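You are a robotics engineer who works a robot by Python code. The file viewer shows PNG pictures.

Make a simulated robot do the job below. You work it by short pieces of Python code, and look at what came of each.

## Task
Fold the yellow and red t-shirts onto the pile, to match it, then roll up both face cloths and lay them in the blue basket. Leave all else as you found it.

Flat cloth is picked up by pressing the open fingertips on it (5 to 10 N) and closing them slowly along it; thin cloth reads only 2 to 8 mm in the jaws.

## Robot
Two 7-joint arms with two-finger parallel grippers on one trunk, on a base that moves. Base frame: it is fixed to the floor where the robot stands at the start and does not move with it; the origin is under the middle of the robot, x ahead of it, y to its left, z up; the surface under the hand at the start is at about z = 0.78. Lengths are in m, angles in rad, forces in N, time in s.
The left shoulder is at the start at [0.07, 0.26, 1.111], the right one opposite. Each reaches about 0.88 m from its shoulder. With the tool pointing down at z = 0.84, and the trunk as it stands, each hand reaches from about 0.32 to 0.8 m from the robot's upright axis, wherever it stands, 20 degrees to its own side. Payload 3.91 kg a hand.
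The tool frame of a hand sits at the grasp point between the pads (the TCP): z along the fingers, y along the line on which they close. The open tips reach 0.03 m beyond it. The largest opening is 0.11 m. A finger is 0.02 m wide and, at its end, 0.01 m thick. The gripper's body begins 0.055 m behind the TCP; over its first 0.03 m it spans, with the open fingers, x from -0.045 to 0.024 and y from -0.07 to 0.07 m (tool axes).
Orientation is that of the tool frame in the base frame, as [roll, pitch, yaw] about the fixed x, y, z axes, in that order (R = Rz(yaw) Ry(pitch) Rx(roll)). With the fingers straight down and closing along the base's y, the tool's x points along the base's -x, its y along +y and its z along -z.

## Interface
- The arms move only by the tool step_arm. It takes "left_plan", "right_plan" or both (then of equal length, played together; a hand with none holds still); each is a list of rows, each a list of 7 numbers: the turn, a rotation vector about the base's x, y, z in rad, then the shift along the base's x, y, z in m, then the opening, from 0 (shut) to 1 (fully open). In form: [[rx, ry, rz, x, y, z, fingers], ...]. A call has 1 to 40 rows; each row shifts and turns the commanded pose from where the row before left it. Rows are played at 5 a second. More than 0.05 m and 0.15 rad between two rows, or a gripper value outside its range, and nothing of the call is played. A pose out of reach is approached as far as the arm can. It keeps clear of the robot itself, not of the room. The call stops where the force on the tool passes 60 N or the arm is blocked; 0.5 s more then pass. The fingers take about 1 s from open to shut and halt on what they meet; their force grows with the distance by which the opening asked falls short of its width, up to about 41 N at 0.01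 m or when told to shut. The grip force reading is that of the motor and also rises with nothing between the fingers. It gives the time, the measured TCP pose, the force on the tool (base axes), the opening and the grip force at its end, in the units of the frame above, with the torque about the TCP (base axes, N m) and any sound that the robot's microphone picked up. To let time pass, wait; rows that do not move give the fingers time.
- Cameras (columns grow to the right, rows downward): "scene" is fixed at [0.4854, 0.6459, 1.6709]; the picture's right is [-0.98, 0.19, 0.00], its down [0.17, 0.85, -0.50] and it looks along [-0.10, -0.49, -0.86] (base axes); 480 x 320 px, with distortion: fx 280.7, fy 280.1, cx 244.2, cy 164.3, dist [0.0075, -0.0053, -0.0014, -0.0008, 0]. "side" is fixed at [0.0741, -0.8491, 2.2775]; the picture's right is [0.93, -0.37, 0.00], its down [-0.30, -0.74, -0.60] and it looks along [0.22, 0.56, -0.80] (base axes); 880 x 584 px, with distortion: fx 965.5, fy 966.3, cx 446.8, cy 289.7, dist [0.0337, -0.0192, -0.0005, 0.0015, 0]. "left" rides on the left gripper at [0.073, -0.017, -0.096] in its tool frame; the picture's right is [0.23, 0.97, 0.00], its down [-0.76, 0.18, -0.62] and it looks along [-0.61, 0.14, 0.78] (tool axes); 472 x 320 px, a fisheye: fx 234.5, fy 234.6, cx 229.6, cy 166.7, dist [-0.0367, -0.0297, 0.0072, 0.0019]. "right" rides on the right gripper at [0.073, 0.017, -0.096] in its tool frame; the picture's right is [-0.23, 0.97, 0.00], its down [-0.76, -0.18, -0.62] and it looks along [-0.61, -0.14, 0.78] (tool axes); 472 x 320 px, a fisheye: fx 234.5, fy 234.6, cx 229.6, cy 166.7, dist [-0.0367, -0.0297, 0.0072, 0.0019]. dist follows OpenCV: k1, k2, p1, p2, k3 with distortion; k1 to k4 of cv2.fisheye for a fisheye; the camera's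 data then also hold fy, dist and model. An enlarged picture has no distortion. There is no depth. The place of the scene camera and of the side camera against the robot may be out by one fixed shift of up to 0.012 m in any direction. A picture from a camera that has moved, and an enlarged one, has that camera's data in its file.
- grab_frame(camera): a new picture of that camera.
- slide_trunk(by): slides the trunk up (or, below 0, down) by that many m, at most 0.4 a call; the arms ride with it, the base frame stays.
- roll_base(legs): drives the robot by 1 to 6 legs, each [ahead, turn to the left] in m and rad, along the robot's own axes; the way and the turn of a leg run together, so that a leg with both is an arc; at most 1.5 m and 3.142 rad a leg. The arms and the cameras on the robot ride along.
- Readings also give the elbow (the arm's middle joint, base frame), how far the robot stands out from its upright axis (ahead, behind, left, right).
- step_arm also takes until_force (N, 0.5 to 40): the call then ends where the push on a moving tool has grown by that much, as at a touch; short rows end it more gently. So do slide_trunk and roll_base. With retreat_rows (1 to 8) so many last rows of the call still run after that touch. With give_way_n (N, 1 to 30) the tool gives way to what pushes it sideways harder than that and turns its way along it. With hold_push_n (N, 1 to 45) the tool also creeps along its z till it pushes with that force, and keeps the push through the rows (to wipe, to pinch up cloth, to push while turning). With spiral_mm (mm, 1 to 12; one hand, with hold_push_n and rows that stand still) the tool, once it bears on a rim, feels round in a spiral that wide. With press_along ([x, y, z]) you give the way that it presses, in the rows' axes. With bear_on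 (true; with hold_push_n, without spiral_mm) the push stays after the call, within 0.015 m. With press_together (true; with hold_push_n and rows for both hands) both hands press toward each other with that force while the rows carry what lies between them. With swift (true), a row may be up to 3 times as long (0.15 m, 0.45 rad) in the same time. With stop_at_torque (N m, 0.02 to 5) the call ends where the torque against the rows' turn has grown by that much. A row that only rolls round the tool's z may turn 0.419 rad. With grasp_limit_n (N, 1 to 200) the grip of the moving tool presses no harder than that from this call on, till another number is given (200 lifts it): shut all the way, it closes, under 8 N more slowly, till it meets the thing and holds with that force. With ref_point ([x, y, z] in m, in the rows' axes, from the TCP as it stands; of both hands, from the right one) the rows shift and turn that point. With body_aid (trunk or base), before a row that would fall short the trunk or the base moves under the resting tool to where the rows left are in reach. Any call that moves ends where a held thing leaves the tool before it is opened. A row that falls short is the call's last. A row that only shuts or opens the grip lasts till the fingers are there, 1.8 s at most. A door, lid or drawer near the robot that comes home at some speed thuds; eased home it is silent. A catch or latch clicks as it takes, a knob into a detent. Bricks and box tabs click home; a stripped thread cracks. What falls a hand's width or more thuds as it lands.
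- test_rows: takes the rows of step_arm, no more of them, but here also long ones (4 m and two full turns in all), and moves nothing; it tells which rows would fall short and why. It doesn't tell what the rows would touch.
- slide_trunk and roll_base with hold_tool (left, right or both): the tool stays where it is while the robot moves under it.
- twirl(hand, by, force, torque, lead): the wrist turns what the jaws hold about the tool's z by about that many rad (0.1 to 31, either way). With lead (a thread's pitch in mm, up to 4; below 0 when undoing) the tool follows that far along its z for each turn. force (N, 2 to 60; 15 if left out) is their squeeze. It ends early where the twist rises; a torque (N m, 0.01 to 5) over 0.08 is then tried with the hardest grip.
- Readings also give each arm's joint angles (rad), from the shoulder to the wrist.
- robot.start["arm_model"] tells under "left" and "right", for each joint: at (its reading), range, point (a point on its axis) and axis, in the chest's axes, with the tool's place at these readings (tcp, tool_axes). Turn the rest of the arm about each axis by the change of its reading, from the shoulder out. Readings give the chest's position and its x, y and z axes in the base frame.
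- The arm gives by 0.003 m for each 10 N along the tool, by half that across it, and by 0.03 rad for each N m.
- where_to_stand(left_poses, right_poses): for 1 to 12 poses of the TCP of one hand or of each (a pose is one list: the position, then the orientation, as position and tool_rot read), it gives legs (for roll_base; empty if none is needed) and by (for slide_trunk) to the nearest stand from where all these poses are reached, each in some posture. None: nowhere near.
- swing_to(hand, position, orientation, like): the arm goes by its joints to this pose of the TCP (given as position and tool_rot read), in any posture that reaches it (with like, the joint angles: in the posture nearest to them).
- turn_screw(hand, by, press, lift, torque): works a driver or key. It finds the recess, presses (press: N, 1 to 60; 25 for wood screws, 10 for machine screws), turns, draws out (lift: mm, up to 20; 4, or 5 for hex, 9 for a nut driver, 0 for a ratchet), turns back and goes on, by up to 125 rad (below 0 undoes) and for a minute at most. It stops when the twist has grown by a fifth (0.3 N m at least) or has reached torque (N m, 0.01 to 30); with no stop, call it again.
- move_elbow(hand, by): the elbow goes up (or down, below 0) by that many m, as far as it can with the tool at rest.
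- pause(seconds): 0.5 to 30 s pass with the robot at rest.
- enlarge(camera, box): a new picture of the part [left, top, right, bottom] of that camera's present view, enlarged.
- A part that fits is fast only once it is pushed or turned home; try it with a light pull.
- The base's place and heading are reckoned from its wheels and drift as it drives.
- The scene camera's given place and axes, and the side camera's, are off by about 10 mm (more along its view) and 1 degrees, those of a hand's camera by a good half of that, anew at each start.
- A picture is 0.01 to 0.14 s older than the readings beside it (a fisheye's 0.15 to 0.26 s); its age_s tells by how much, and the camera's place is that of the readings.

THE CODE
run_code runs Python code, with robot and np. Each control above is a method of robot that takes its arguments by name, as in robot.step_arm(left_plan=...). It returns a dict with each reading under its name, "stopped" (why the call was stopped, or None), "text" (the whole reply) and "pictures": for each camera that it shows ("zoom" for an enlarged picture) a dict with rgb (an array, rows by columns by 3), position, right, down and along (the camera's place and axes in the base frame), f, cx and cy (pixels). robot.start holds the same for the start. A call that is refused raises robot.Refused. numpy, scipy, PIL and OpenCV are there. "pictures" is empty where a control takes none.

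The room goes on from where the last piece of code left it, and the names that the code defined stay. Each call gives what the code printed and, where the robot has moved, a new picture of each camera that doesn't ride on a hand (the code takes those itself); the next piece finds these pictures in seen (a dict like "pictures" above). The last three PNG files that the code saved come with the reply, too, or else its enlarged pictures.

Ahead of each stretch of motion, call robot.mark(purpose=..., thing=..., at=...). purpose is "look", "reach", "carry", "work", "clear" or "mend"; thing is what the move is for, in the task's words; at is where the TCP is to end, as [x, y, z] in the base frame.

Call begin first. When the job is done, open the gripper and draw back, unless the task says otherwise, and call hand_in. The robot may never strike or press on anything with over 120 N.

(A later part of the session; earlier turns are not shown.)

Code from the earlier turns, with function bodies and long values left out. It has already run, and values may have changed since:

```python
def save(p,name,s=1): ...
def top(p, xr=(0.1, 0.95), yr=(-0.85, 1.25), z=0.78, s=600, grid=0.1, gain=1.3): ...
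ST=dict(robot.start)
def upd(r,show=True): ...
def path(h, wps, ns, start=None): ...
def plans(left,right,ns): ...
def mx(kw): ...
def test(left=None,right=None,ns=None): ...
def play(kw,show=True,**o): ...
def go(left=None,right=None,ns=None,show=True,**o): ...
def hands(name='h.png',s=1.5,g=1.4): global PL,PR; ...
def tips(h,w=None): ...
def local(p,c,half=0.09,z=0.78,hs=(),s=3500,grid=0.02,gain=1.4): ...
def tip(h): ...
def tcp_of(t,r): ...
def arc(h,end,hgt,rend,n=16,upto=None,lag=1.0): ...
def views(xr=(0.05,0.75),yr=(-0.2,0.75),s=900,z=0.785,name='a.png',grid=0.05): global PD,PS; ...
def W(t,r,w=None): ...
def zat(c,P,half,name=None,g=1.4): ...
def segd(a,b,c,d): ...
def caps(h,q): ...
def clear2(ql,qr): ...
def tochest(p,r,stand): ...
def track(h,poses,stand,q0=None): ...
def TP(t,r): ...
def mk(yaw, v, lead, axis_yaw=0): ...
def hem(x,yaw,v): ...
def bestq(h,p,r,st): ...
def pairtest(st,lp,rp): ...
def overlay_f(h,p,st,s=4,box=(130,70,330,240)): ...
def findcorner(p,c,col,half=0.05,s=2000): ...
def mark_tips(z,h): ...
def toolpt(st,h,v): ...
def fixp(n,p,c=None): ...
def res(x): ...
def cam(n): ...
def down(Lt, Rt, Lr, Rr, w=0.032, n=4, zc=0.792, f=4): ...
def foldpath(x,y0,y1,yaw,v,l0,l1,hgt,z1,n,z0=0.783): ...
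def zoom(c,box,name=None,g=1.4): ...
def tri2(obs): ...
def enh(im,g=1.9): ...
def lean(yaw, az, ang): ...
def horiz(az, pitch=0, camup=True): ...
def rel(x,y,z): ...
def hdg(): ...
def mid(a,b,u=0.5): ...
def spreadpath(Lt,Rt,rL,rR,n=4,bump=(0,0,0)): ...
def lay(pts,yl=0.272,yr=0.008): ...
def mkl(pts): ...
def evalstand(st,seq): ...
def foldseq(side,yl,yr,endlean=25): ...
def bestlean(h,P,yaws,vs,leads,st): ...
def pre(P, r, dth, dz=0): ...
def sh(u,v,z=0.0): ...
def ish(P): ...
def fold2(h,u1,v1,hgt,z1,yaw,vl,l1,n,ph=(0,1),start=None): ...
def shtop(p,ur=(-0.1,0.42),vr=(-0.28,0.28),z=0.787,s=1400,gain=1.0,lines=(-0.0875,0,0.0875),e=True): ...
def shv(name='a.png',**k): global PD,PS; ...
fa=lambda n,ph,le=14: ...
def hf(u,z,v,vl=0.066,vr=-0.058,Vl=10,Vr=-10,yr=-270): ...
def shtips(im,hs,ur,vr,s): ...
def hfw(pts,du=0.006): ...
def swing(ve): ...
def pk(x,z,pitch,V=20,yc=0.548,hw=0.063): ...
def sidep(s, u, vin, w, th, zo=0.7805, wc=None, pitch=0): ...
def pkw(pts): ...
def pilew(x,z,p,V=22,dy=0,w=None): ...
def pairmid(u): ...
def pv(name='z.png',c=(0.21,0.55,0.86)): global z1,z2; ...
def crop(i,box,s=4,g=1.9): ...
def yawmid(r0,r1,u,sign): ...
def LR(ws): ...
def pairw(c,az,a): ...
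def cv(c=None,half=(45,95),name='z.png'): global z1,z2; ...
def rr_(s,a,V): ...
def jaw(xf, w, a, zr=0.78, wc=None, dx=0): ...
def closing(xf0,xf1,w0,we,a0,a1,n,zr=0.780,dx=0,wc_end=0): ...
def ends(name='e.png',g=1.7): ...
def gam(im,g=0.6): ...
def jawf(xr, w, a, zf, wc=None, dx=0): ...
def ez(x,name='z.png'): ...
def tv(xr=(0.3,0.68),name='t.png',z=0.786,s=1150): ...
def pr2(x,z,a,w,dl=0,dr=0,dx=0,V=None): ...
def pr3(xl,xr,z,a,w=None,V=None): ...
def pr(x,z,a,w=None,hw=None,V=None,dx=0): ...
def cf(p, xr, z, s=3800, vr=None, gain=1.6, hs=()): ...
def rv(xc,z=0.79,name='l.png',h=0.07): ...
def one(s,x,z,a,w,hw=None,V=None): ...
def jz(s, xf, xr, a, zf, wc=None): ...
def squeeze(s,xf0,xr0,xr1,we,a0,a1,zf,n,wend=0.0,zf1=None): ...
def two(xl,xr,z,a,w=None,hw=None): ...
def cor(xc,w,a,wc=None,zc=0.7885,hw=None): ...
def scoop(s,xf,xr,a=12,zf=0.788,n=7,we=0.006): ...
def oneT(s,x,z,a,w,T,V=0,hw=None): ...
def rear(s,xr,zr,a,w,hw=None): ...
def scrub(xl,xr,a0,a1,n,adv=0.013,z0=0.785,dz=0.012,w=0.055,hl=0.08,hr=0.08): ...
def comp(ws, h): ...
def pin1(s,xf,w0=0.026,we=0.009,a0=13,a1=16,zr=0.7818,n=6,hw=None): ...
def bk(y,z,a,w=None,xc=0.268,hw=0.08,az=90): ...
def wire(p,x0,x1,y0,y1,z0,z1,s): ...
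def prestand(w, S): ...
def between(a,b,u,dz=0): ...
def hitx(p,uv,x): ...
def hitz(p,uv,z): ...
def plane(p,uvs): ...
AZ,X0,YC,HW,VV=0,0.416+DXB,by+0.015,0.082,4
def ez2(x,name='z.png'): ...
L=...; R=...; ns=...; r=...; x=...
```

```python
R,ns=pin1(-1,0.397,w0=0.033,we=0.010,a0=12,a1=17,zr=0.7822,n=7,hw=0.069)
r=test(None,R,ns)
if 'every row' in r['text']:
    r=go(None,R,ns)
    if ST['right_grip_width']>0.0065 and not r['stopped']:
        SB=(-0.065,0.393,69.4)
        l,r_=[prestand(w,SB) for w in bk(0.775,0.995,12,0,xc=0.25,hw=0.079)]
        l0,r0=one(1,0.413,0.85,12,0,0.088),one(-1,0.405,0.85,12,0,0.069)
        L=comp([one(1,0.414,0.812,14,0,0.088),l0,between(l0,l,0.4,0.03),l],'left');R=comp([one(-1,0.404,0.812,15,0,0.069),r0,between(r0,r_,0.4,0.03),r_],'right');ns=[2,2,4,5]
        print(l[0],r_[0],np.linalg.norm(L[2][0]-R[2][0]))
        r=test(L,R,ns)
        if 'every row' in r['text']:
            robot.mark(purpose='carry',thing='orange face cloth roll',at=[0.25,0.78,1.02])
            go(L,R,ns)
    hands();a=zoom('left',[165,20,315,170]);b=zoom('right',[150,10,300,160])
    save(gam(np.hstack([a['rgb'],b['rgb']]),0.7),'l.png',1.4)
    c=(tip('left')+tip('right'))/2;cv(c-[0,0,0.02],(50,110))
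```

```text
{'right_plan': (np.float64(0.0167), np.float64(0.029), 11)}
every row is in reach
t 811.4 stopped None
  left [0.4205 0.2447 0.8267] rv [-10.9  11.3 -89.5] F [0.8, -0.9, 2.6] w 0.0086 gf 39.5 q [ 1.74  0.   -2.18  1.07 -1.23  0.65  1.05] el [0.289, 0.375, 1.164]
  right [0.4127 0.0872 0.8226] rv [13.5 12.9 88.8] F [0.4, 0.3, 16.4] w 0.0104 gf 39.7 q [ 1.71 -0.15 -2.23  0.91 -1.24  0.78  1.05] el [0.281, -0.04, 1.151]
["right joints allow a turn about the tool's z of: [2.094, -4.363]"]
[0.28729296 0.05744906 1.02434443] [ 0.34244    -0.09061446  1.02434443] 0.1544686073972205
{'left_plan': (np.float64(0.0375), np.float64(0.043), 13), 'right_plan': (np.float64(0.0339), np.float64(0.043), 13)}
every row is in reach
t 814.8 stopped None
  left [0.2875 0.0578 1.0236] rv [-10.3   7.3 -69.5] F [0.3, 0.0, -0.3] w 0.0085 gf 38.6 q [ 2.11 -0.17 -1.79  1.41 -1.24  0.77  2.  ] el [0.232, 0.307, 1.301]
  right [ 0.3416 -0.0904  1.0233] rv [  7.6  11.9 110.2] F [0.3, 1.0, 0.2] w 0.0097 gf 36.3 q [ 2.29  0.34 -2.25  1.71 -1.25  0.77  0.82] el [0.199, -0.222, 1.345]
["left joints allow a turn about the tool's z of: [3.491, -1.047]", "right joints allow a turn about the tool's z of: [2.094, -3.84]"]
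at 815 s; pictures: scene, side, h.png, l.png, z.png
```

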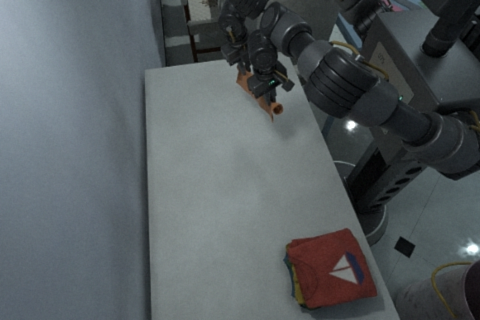

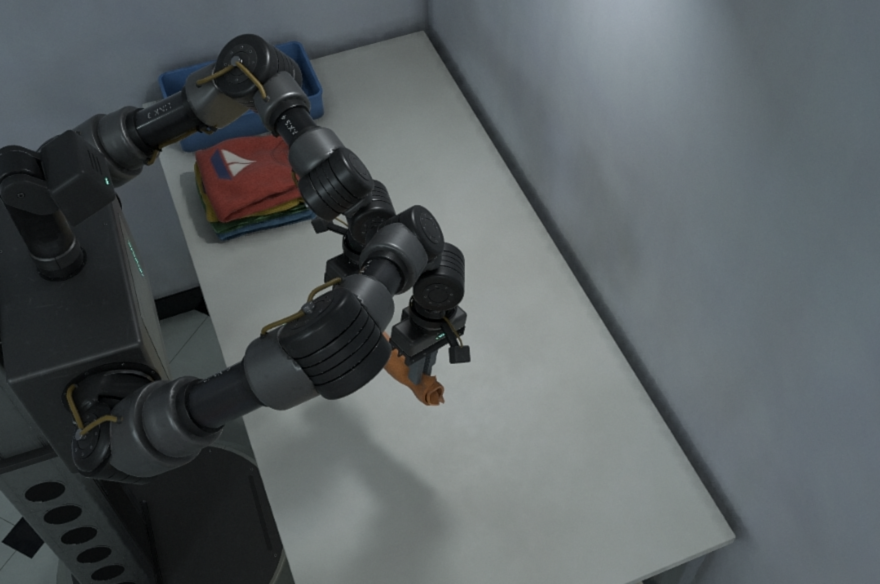

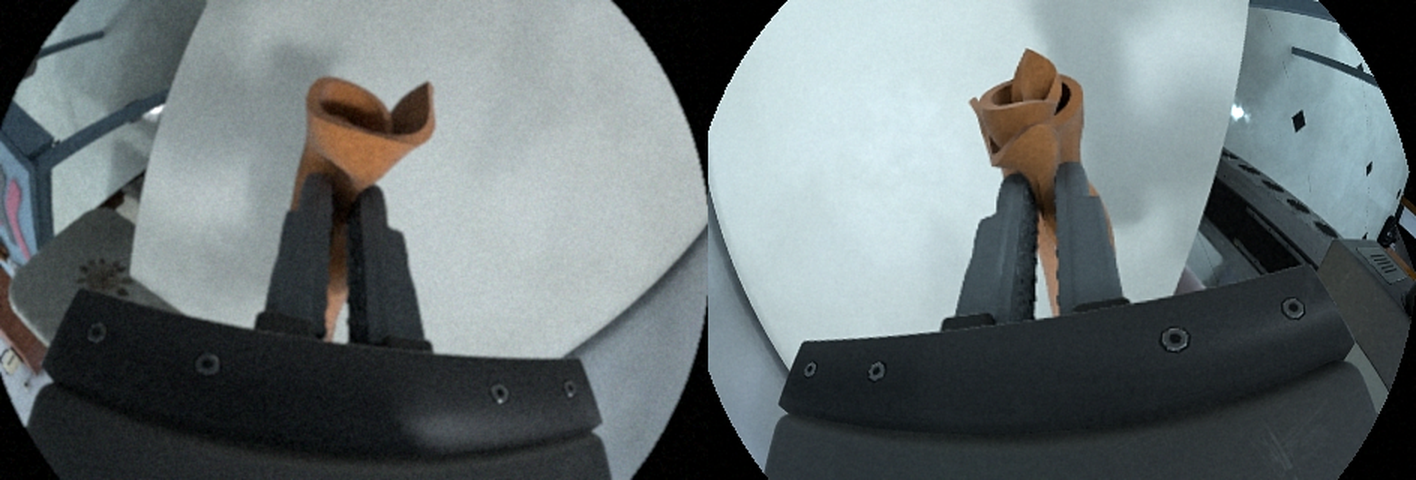

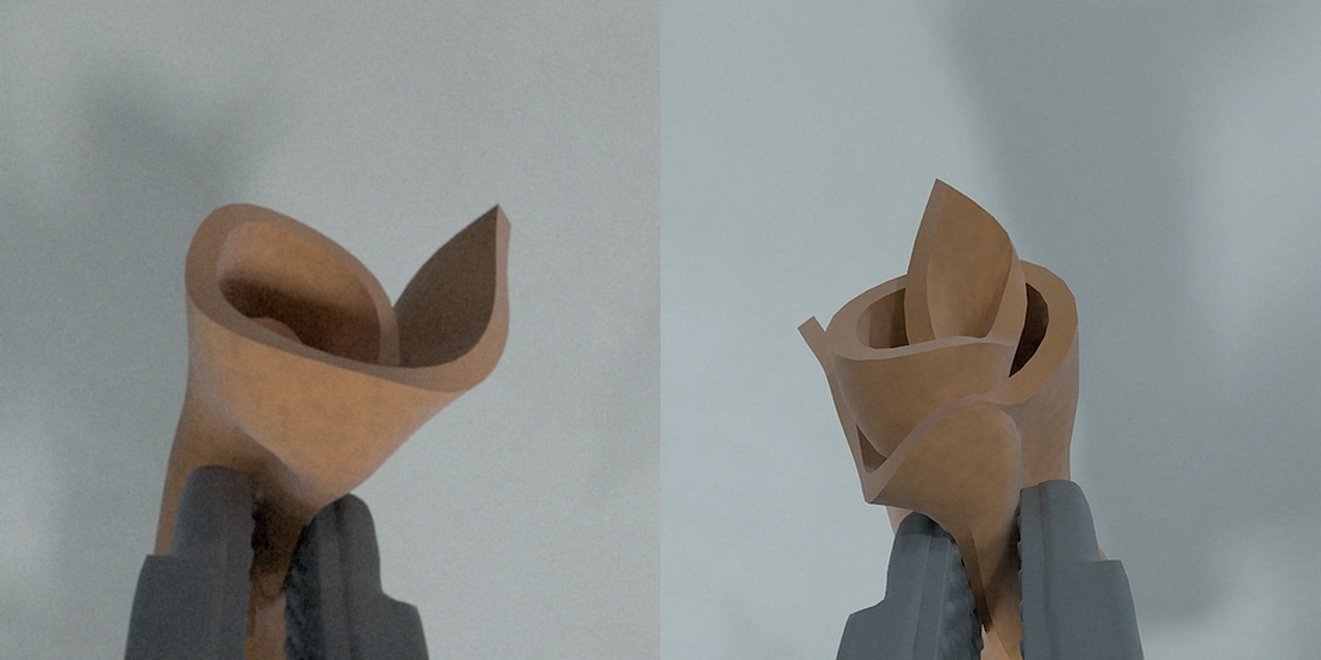

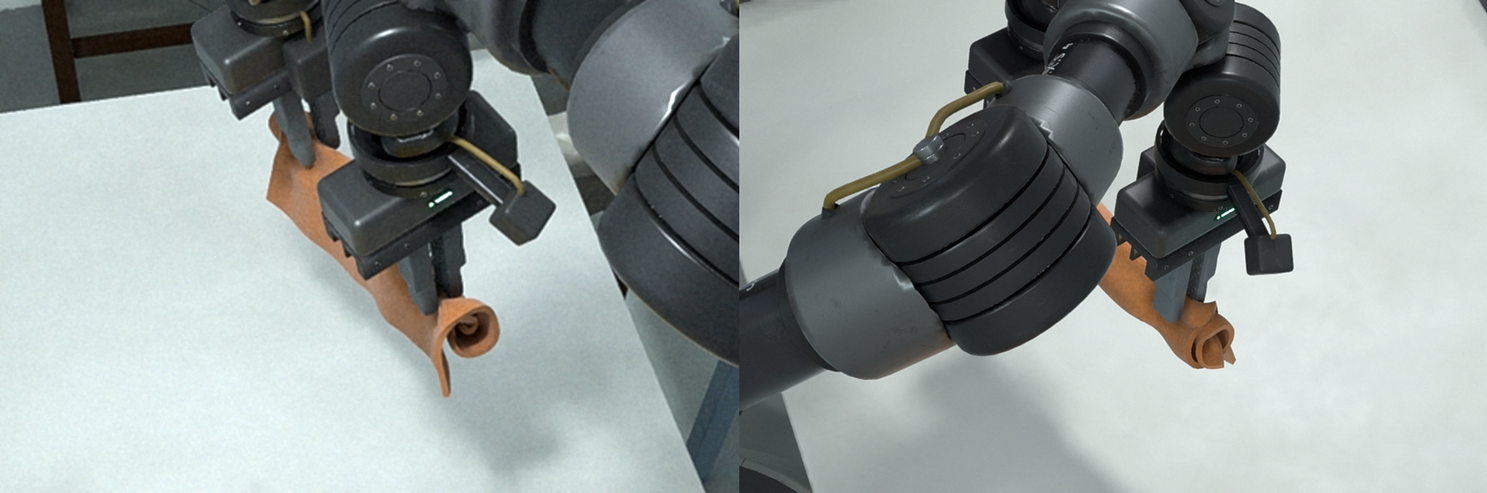

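```python
bx,by,h=ST['robot x, y, heading']
upd(robot.roll_base(legs=[[0,float(np.radians(69.4)-h)],[0.265,0]]));print(ST['robot x, y, heading'],ST['chest position'])
hands()
im=np.hstack([top(PL,(0.05,0.29),(0.62,0.98),z=0.849,s=1800,grid=0.02,gain=2.2)[:430,:645],top(PR,(0.21,0.45),(0.62,0.98),z=0.849,s=1800,grid=0.02,gain=1.6)[:430,:645]])
im2=np.hstack([top(PL,(0.05,0.29),(0.62,0.98),z=0.80,s=1800,grid=0.02,gain=2.2)[:430,:645],top(PR,(0.21,0.45),(0.62,0.98),z=0.80,s=1800,grid=0.02,gain=1.6)[:430,:645]])
save(np.vstack([im,im2]),'a.png');print(tip('left'),tip('right'))
```

```text
t 820.8 stopped None
  left [0.1777 0.7956 1.0229] rv [-12.2  -0.1   0. ] F [0.0, 0.5, -0.2] w 0.0079 gf 36.5 q [ 2.1  -0.16 -1.78  1.41 -1.24  0.76  2.01] el [-0.076, 0.832, 1.3]
  right [0.336  0.7943 1.0228] rv [   0.5  -18.6 -178.8] F [-0.5, 0.4, -0.6] w 0.0094 gf 35.0 q [ 2.29  0.34 -2.25  1.71 -1.25  0.77  0.82] el [0.409, 0.613, 1.344]
[-0.0598, 0.4057, 1.211] [-0.0564, 0.4083, 1.1181]
[0.1777624  0.78927019 0.99357544] [0.33617769 0.78811767 0.99344447]
at 821 s; pictures: scene, side, h.png, a.png
```

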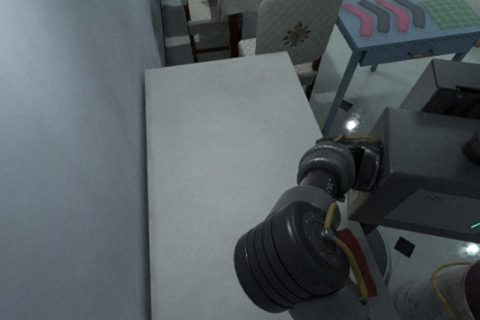

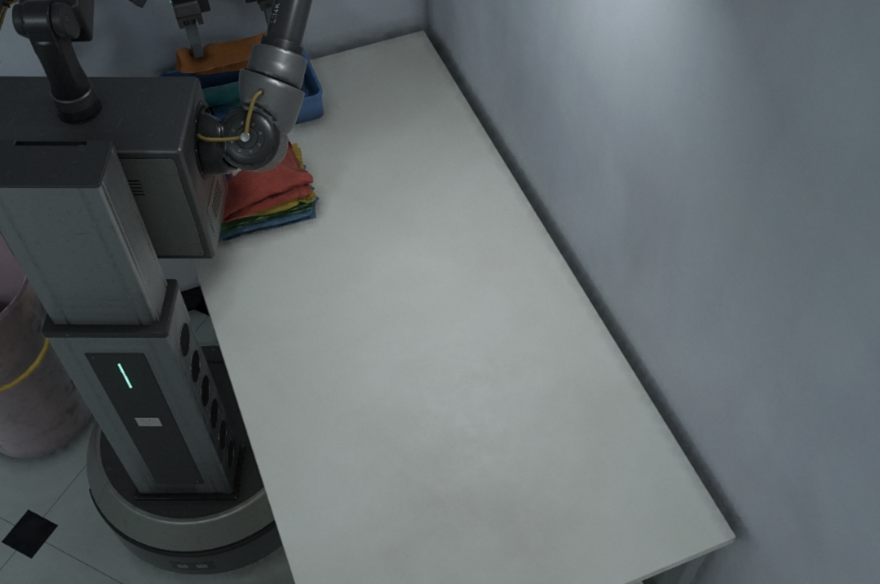

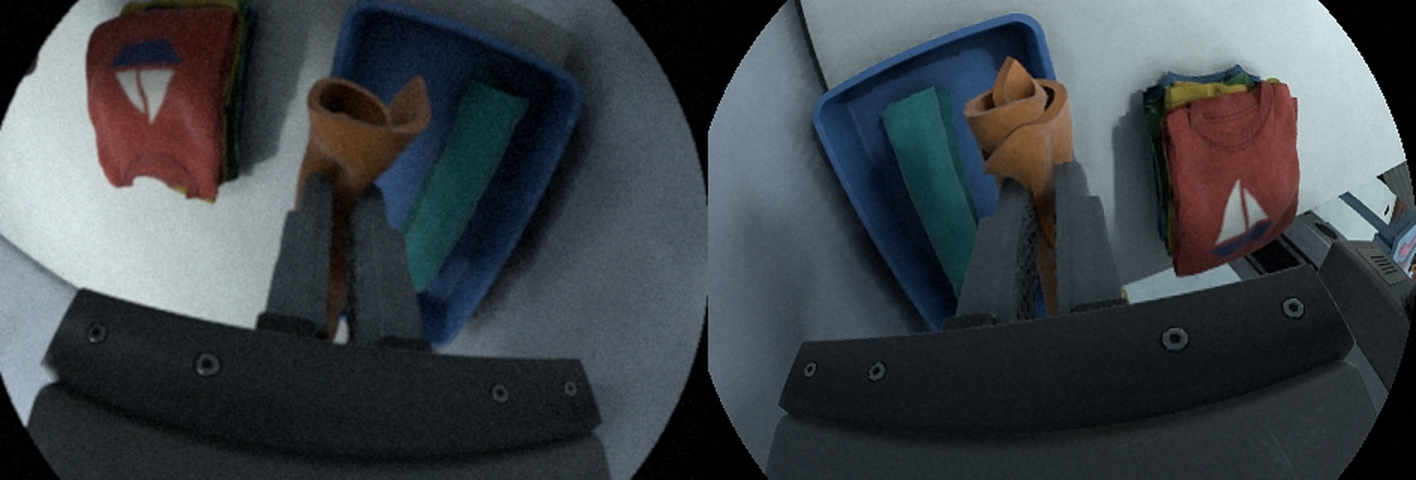

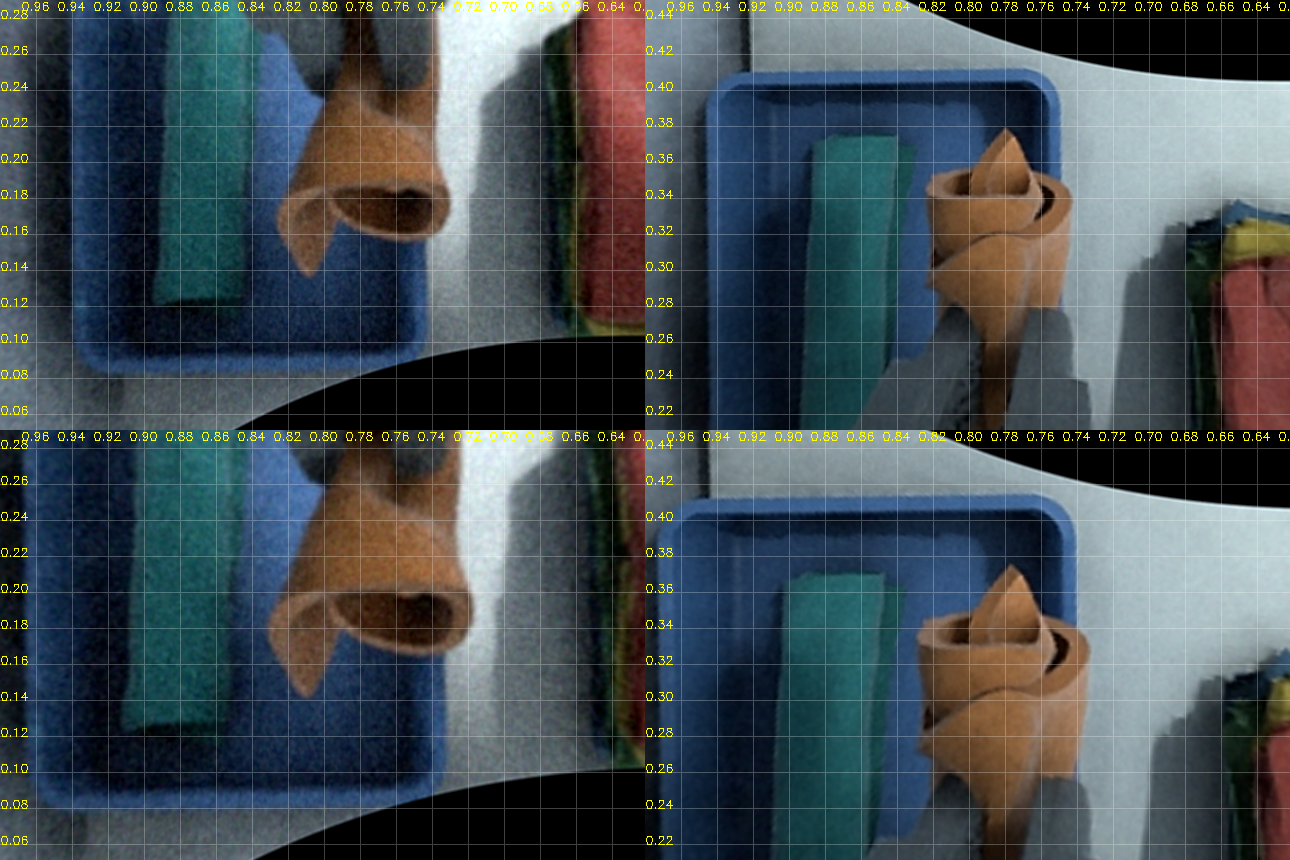

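```python
def b2(y,z,a,w=None): return bk(y,z,a,w,xc=0.249,hw=0.079,az=91)
ws=[b2(0.73,0.935,14),b2(0.714,0.90,15),b2(0.718,0.886,15),b2(0.745,0.885,15),b2(0.772,0.885,13)];ns=[3,2,1,2,3]
r=test(*LR(ws),ns)
if 'every row' in r['text']:
    go(*LR(ws),ns)
    hands('h.png')
    a=zoom('left',[165,20,315,170]);b=zoom('right',[150,10,300,160])
    save(gam(np.hstack([a['rgb'],b['rgb']]),0.6),'l.png',1.4)
    save(np.hstack([top(PL,(0.06,0.30),(0.68,0.98),z=0.849,s=2200,grid=0.02,gain=2.4)[:520,:655],top(PR,(0.22,0.46),(0.68,0.98),z=0.849,s=2200,grid=0.02,gain=1.6)[:520,:655]]),'a.png')
```

```text
{'left_plan': (np.float64(0.0326), np.float64(0.012), 11), 'right_plan': (np.float64(0.0311), np.float64(0.013), 11)}
every row is in reach
t 823.4 stopped None
  left [0.1698 0.7762 0.9147] rv [-12.9   0.1   0.9] F [0.1, 0.5, 0.1] w 0.0079 gf 37.4 q [ 1.89 -0.15 -1.83  1.56 -1.14  0.52  2.14] el [-0.069, 0.865, 1.228]
  right [0.3276 0.7793 0.9149] rv [   0.2  -20.2 -178. ] F [-0.6, 0.3, -0.4] w 0.0092 gf 34.2 q [ 2.08  0.38 -2.24  1.83 -1.15  0.53  0.95] el [0.435, 0.642, 1.279]
["left joints allow a turn about the tool's z of: [3.84, -0.873]", "right joints allow a turn about the tool's z of: [2.094, -4.014]"]
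at 823 s; pictures: scene, side, h.png, l.png, a.png
```

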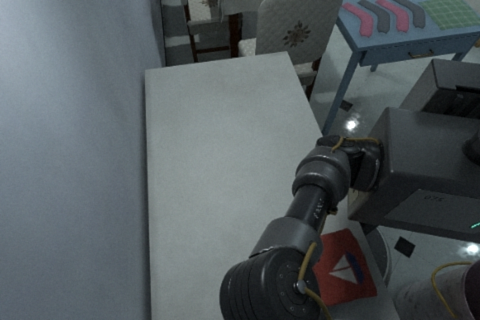

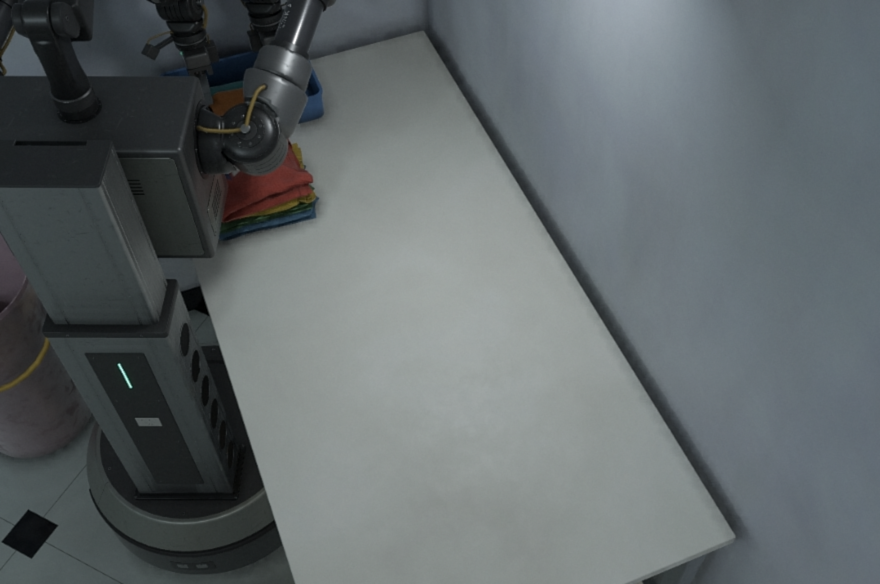

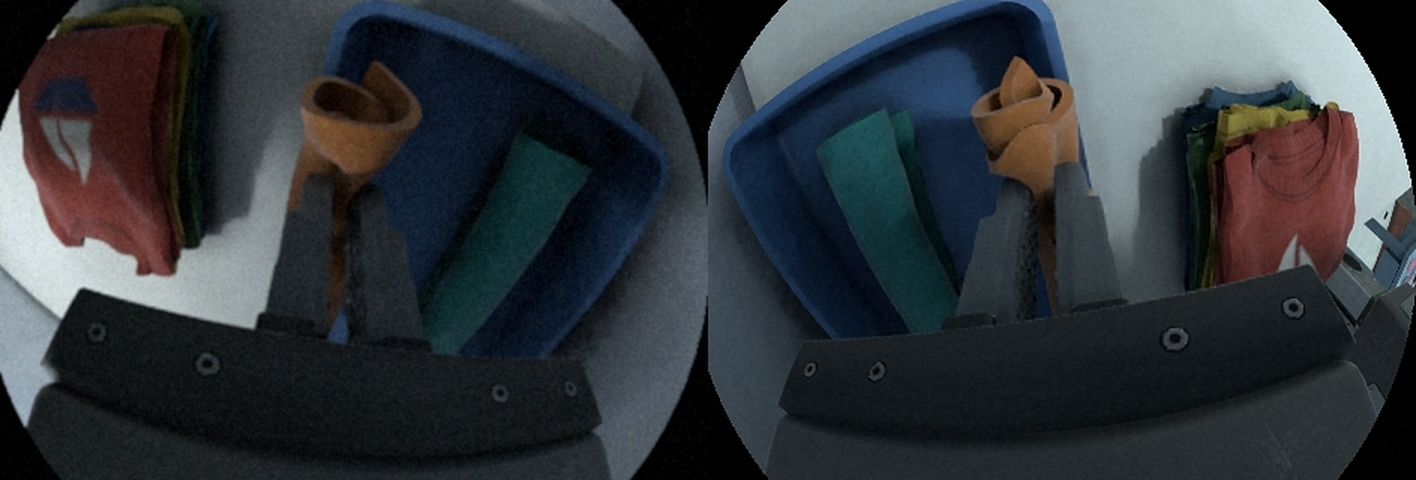

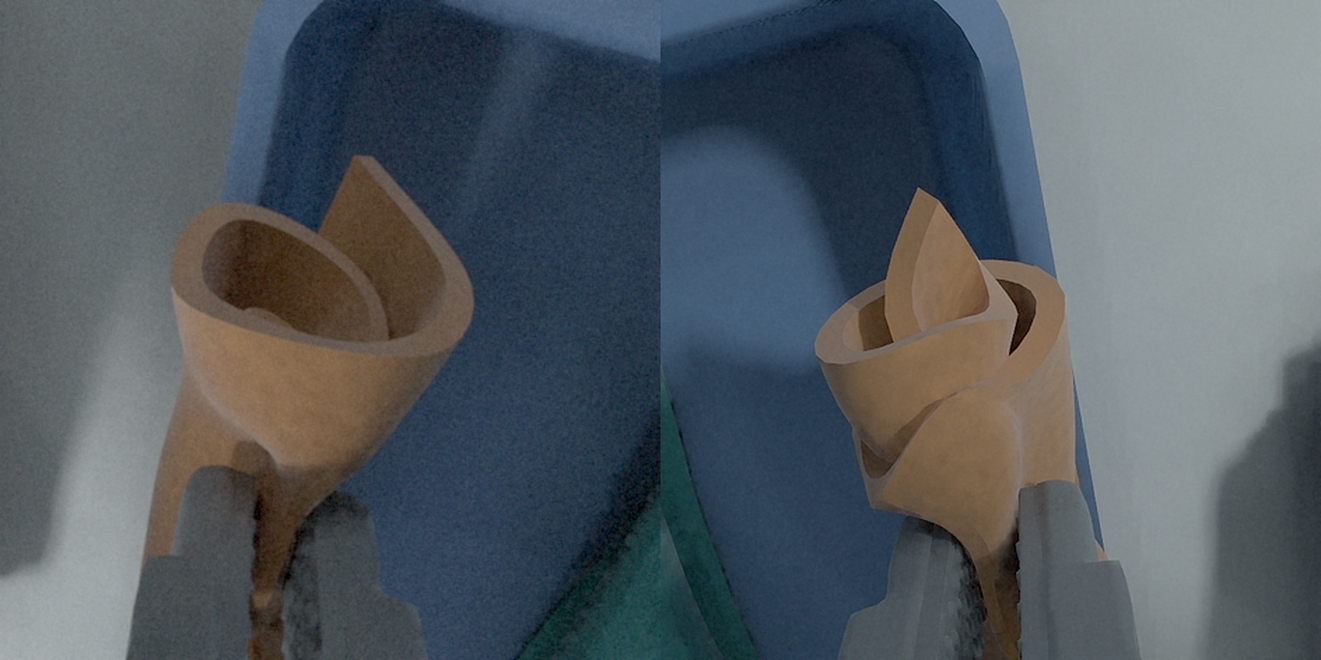

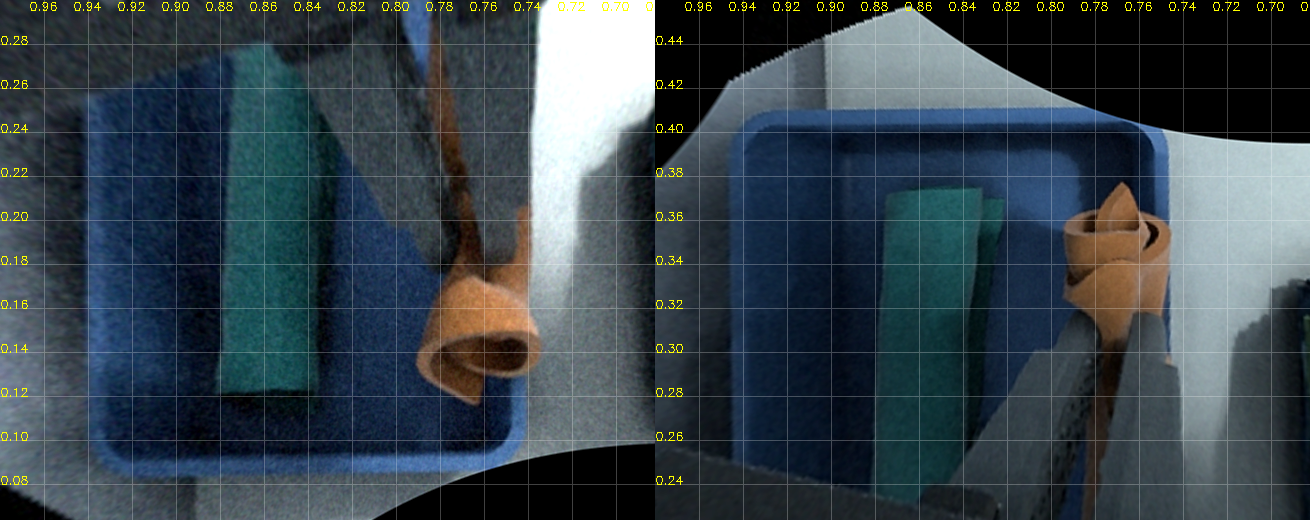

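```python
ws=[b2(0.781,0.873,11),b2(0.786,0.851,10),b2(0.790,0.832,10),b2(0.804,0.822,10),b2(0.822,0.816,8)];ns=[2,2,2,2,2]
robot.mark(purpose='carry',thing='orange face cloth roll',at=[0.249,0.826,0.845])
r=test(*LR(ws),ns)
if 'every row' in r['text']:
    go(*LR(ws),ns)
    hands('h.png')
    a=zoom('left',[165,20,315,170]);b=zoom('right',[150,10,300,160])
    save(gam(np.hstack([a['rgb'],b['rgb']]),0.6),'l.png',1.4)
    save(np.hstack([top(PL,(0.07,0.27),(0.72,0.94),z=0.80,s=3000,grid=0.02,gain=2.2)[:595,:655],top(PR,(0.23,0.43),(0.72,0.94),z=0.80,s=3000,grid=0.02,gain=1.6)[:595,:655]]),'a.png')
```

```text
{'left_plan': (np.float64(0.0117), np.float64(0.017), 10), 'right_plan': (np.float64(0.0117), np.float64(0.017), 10)}
every row is in reach
t 825.9 stopped None
  left [0.1694 0.8251 0.8459] rv [-8.1 -0.3  1.2] F [-0.2, 0.8, 0.0] w 0.0079 gf 36.5 q [ 1.8  -0.17 -1.98  1.45 -1.09  0.4   2.04] el [-0.062, 0.871, 1.19]
  right [0.3278 0.8277 0.846 ] rv [ 1.000e-01 -1.270e+01 -1.785e+02] F [-0.5, 0.3, -0.1] w 0.0092 gf 34.3 q [ 1.89  0.34 -2.21  1.65 -1.12  0.37  0.88] el [0.431, 0.674, 1.217]
["left joints allow a turn about the tool's z of: [3.142, -1.047]", "right joints allow a turn about the tool's z of: [2.094, -4.014]"]
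at 826 s; pictures: scene, side, h.png, l.png, a.png
```

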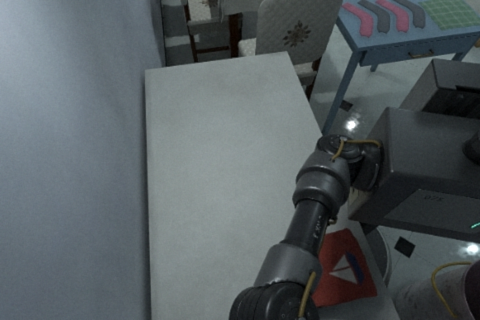

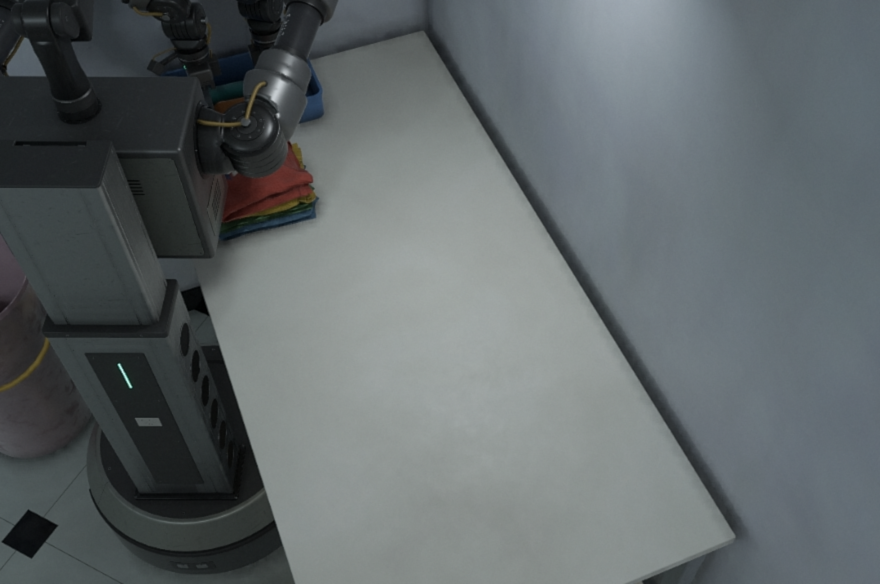

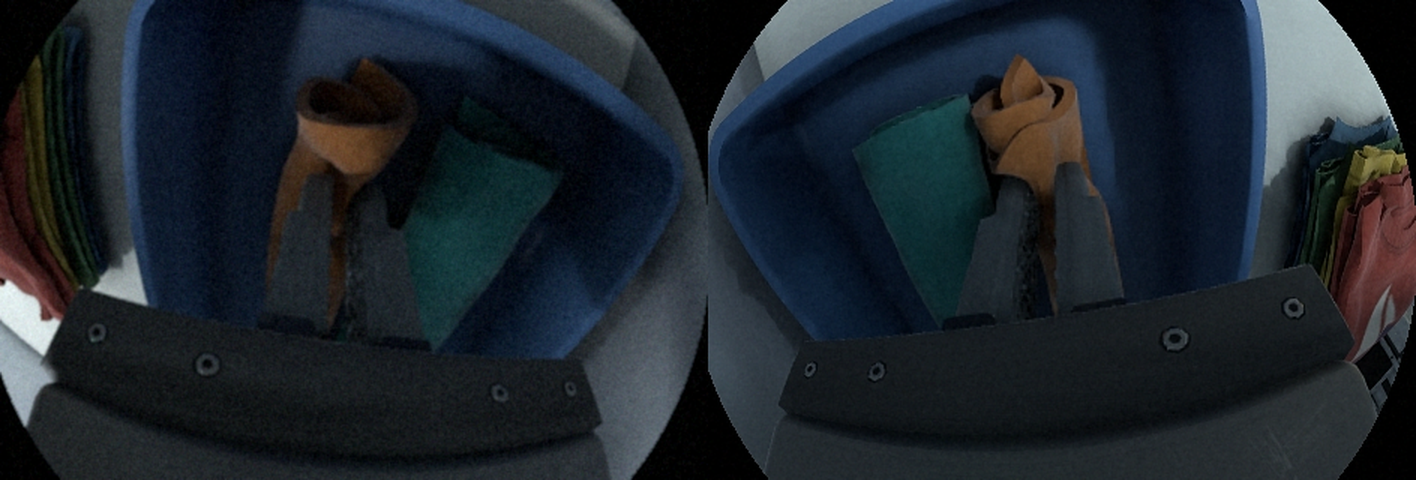

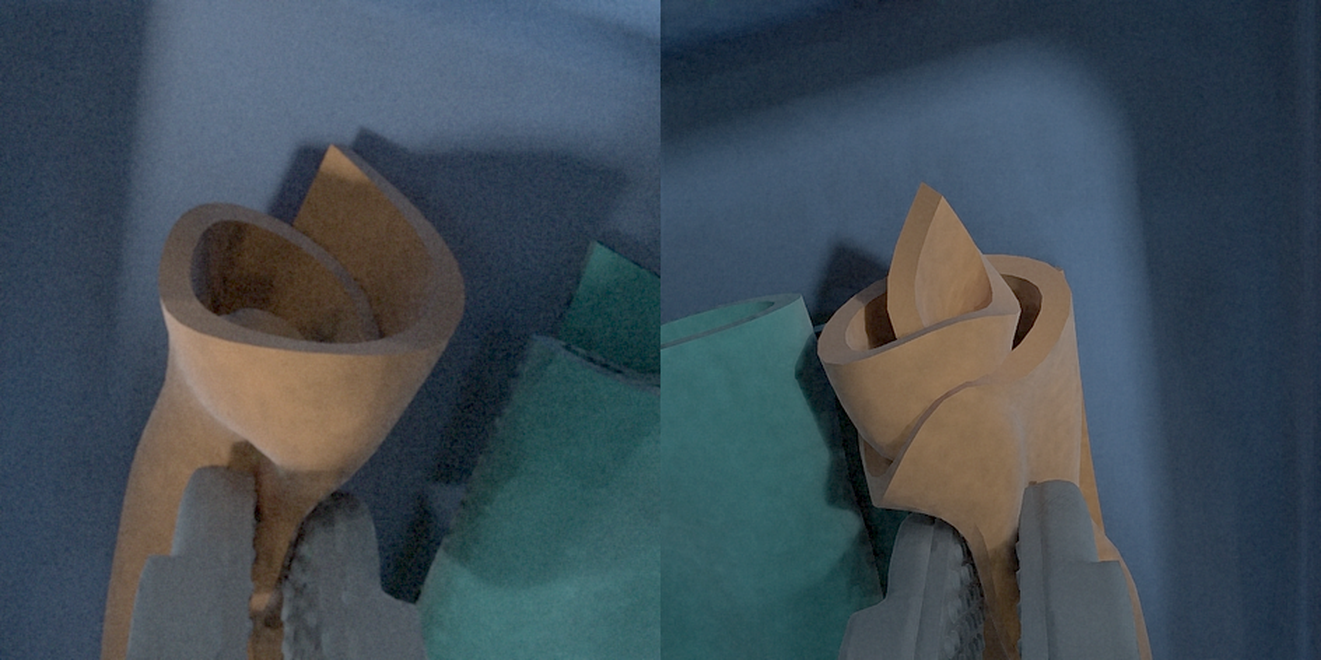

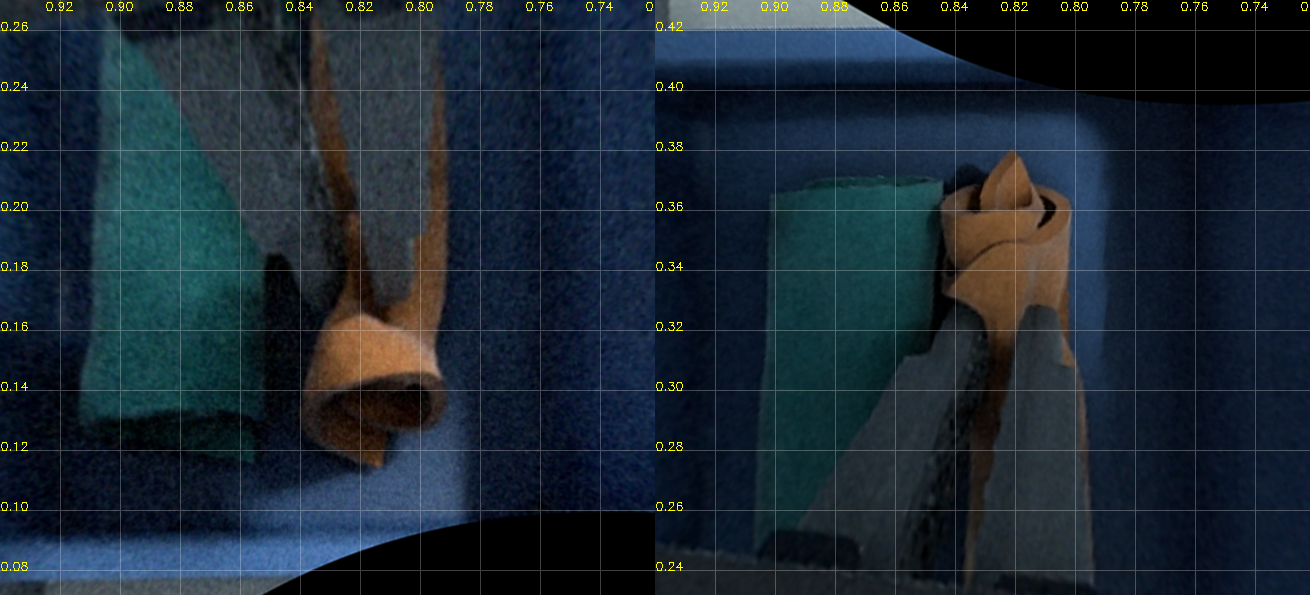

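```python
ws=[b2(0.821,0.8115,3),b2(0.820,0.8115,2,0.016),b2(0.819,0.813,1,0.024),b2(0.818,0.832,0,0.028),b2(0.815,0.87,0,0.032)];ns=[2,3,2,2,2]
r=test(*LR(ws),ns)
if 'every row' in r['text']:
    robot.mark(purpose='clear',thing='orange face cloth roll',at=[0.249,0.815,0.90])
    go(*LR(ws),ns)
    hands('h.png')
    a=zoom('left',[165,30,335,200]);b=zoom('right',[130,20,300,190])
    save(gam(np.hstack([a['rgb'],b['rgb']]),0.6),'l.png',1.4)
    save(np.hstack([top(PL,(0.07,0.27),(0.72,0.94),z=0.80,s=3000,grid=0.02,gain=2.2)[:595,:655],top(PR,(0.23,0.43),(0.72,0.94),z=0.80,s=3000,grid=0.02,gain=1.6)[:595,:655]]),'a.png')
```

```text
{'left_plan': (np.float64(0.0218), np.float64(0.045), 11), 'right_plan': (np.float64(0.0218), np.float64(0.045), 11)}
every row is in reach
t 828.8 stopped None
  left [0.1704 0.8132 0.9   ] rv [ 0.3 -0.3  1. ] F [-0.6, 0.7, 0.0] w 0.0317 gf 0.1 q [ 1.94 -0.2  -1.92  1.57 -1.15  0.36  2.16] el [-0.058, 0.851, 1.24]
  right [0.3281 0.8156 0.8997] rv [   0.2    0.5 -179. ] F [0.0, -0.2, -0.5] w 0.0315 gf 0.0 q [ 2.02  0.45 -2.15  1.86 -1.1   0.28  0.98] el [0.457, 0.634, 1.256]
["left joints allow a turn about the tool's z of: [2.793, -0.873]", "right joints allow a turn about the tool's z of: [2.094, -4.014]"]
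at 829 s; pictures: scene, side, h.png, l.png, a.png
```

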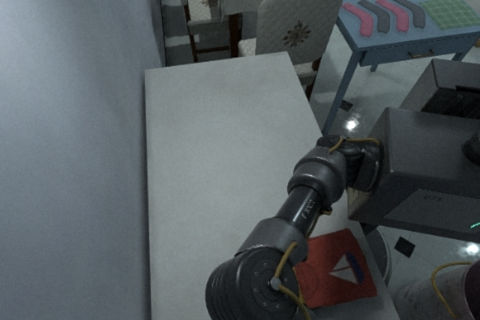

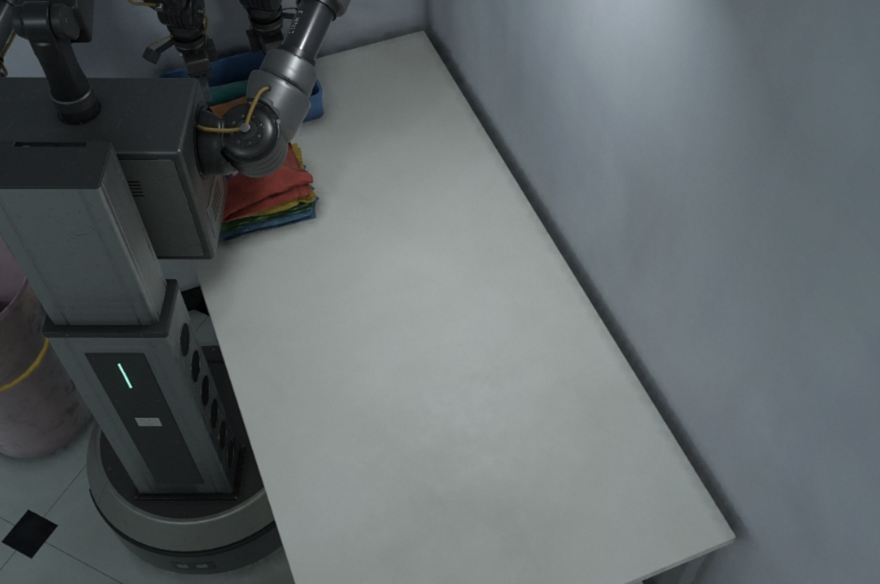

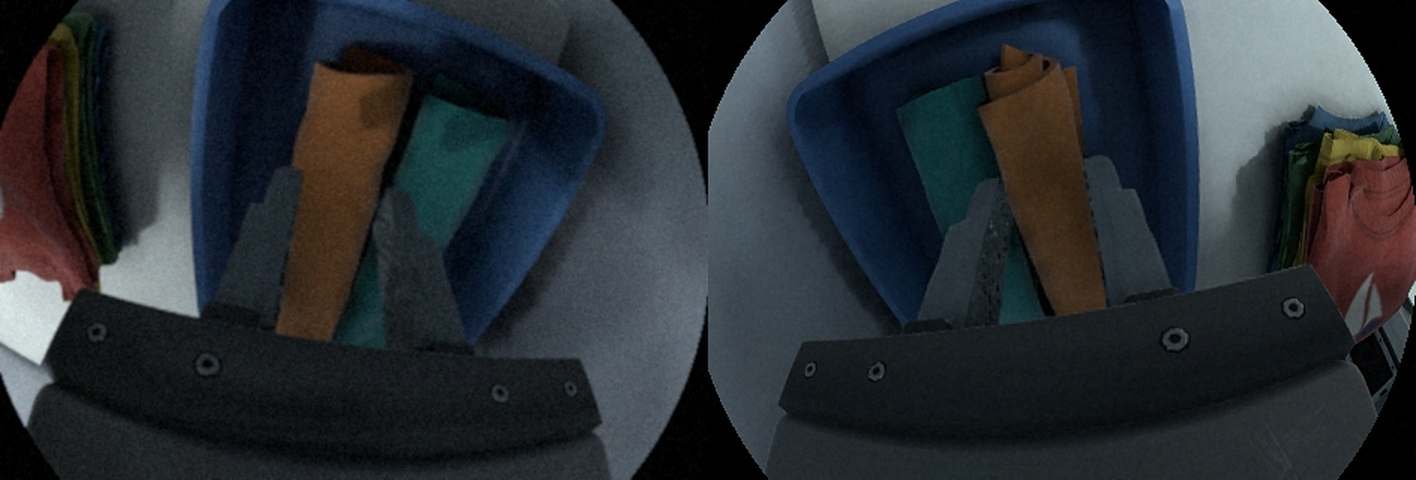

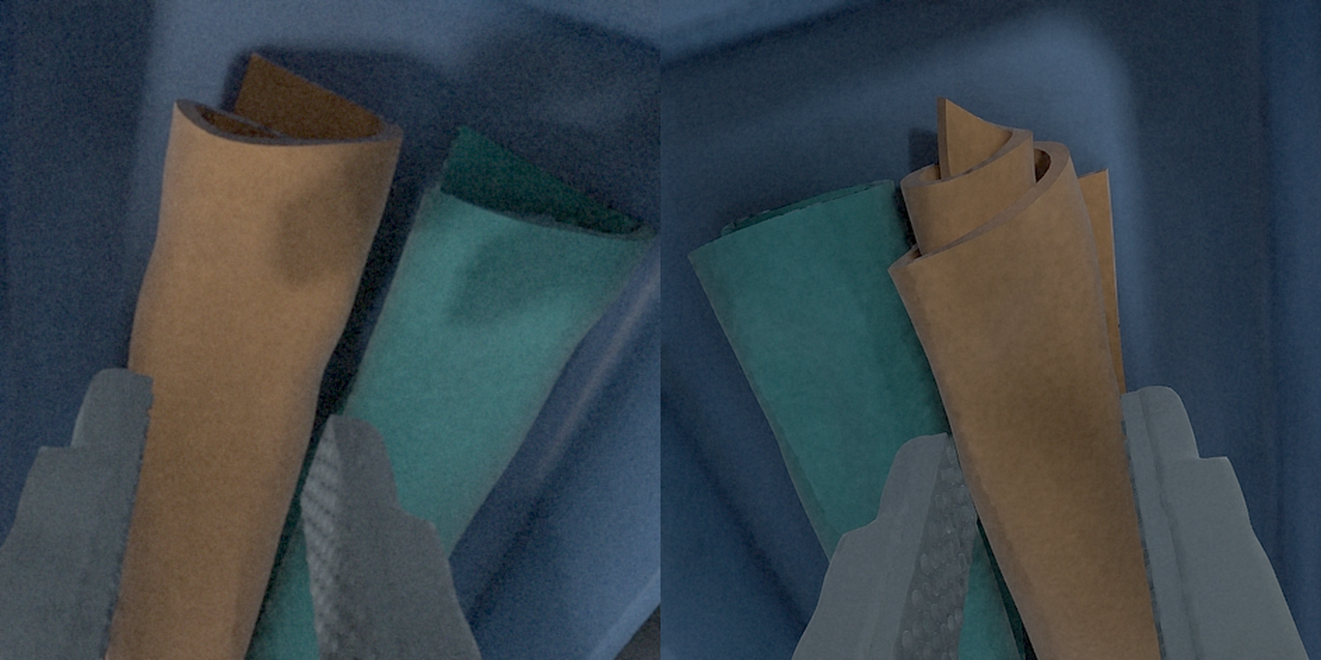

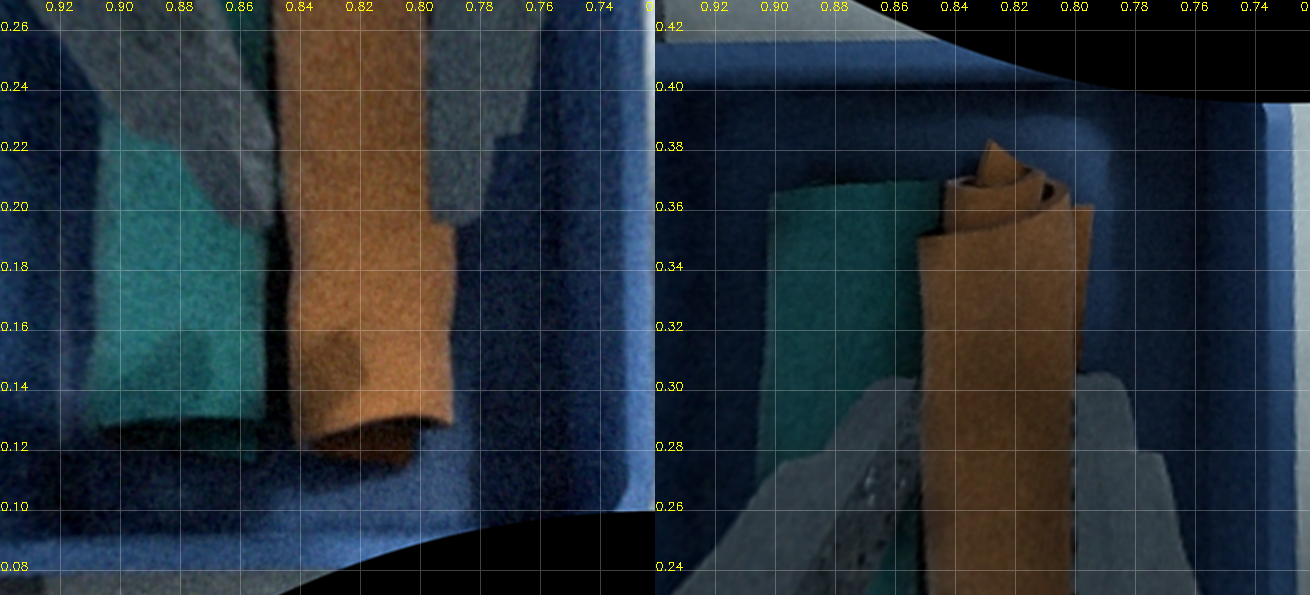

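```python
ws=[b2(0.80,0.92,0,0.05),bk(0.76,1.02,0,0.11,xc=0.22,hw=0.09,az=86)];ns=[2,4]
robot.mark(purpose='clear',thing='blue basket',at=[0.2,0.3,1.05])
r=test(*LR(ws),ns)
if 'every row' in r['text']:
    go(*LR(ws),ns,show=False);hands('h.png')
    upd(robot.roll_base(legs=[[-0.25,float(np.radians(-60))]]));print(ST['robot x, y, heading'])
    z=zat('side',[0.26,0.80,0.81],60,'z.png',1.8);pv('p.png')
```

```text
{'left_plan': (np.float64(0.0306), np.float64(0.022), 6), 'right_plan': (np.float64(0.0296), np.float64(0.022), 6)}
every row is in reach
t 834.5 stopped None
  left [0.167  0.278  1.0493] rv [ -0.2   0.1 -64.1] F [0.0, 1.0, 0.0] w 0.1096 gf 0.0 q [ 2.26 -0.09 -1.73  1.76 -1.19  0.63  2.2 ] el [0.087, 0.512, 1.353]
  right [0.2461 0.1179 1.0502] rv [ 3.000e-01 -1.000e-01  1.165e+02] F [0.1, 0.0, 0.2] w 0.1096 gf 0.0 q [ 2.35  0.53 -2.01  2.04 -1.25  0.58  1.17] el [0.151, -0.11, 1.349]
[-0.2382, 0.2578, 0.169]
at 834 s; pictures: scene, side, h.png, z.png, p.png
```

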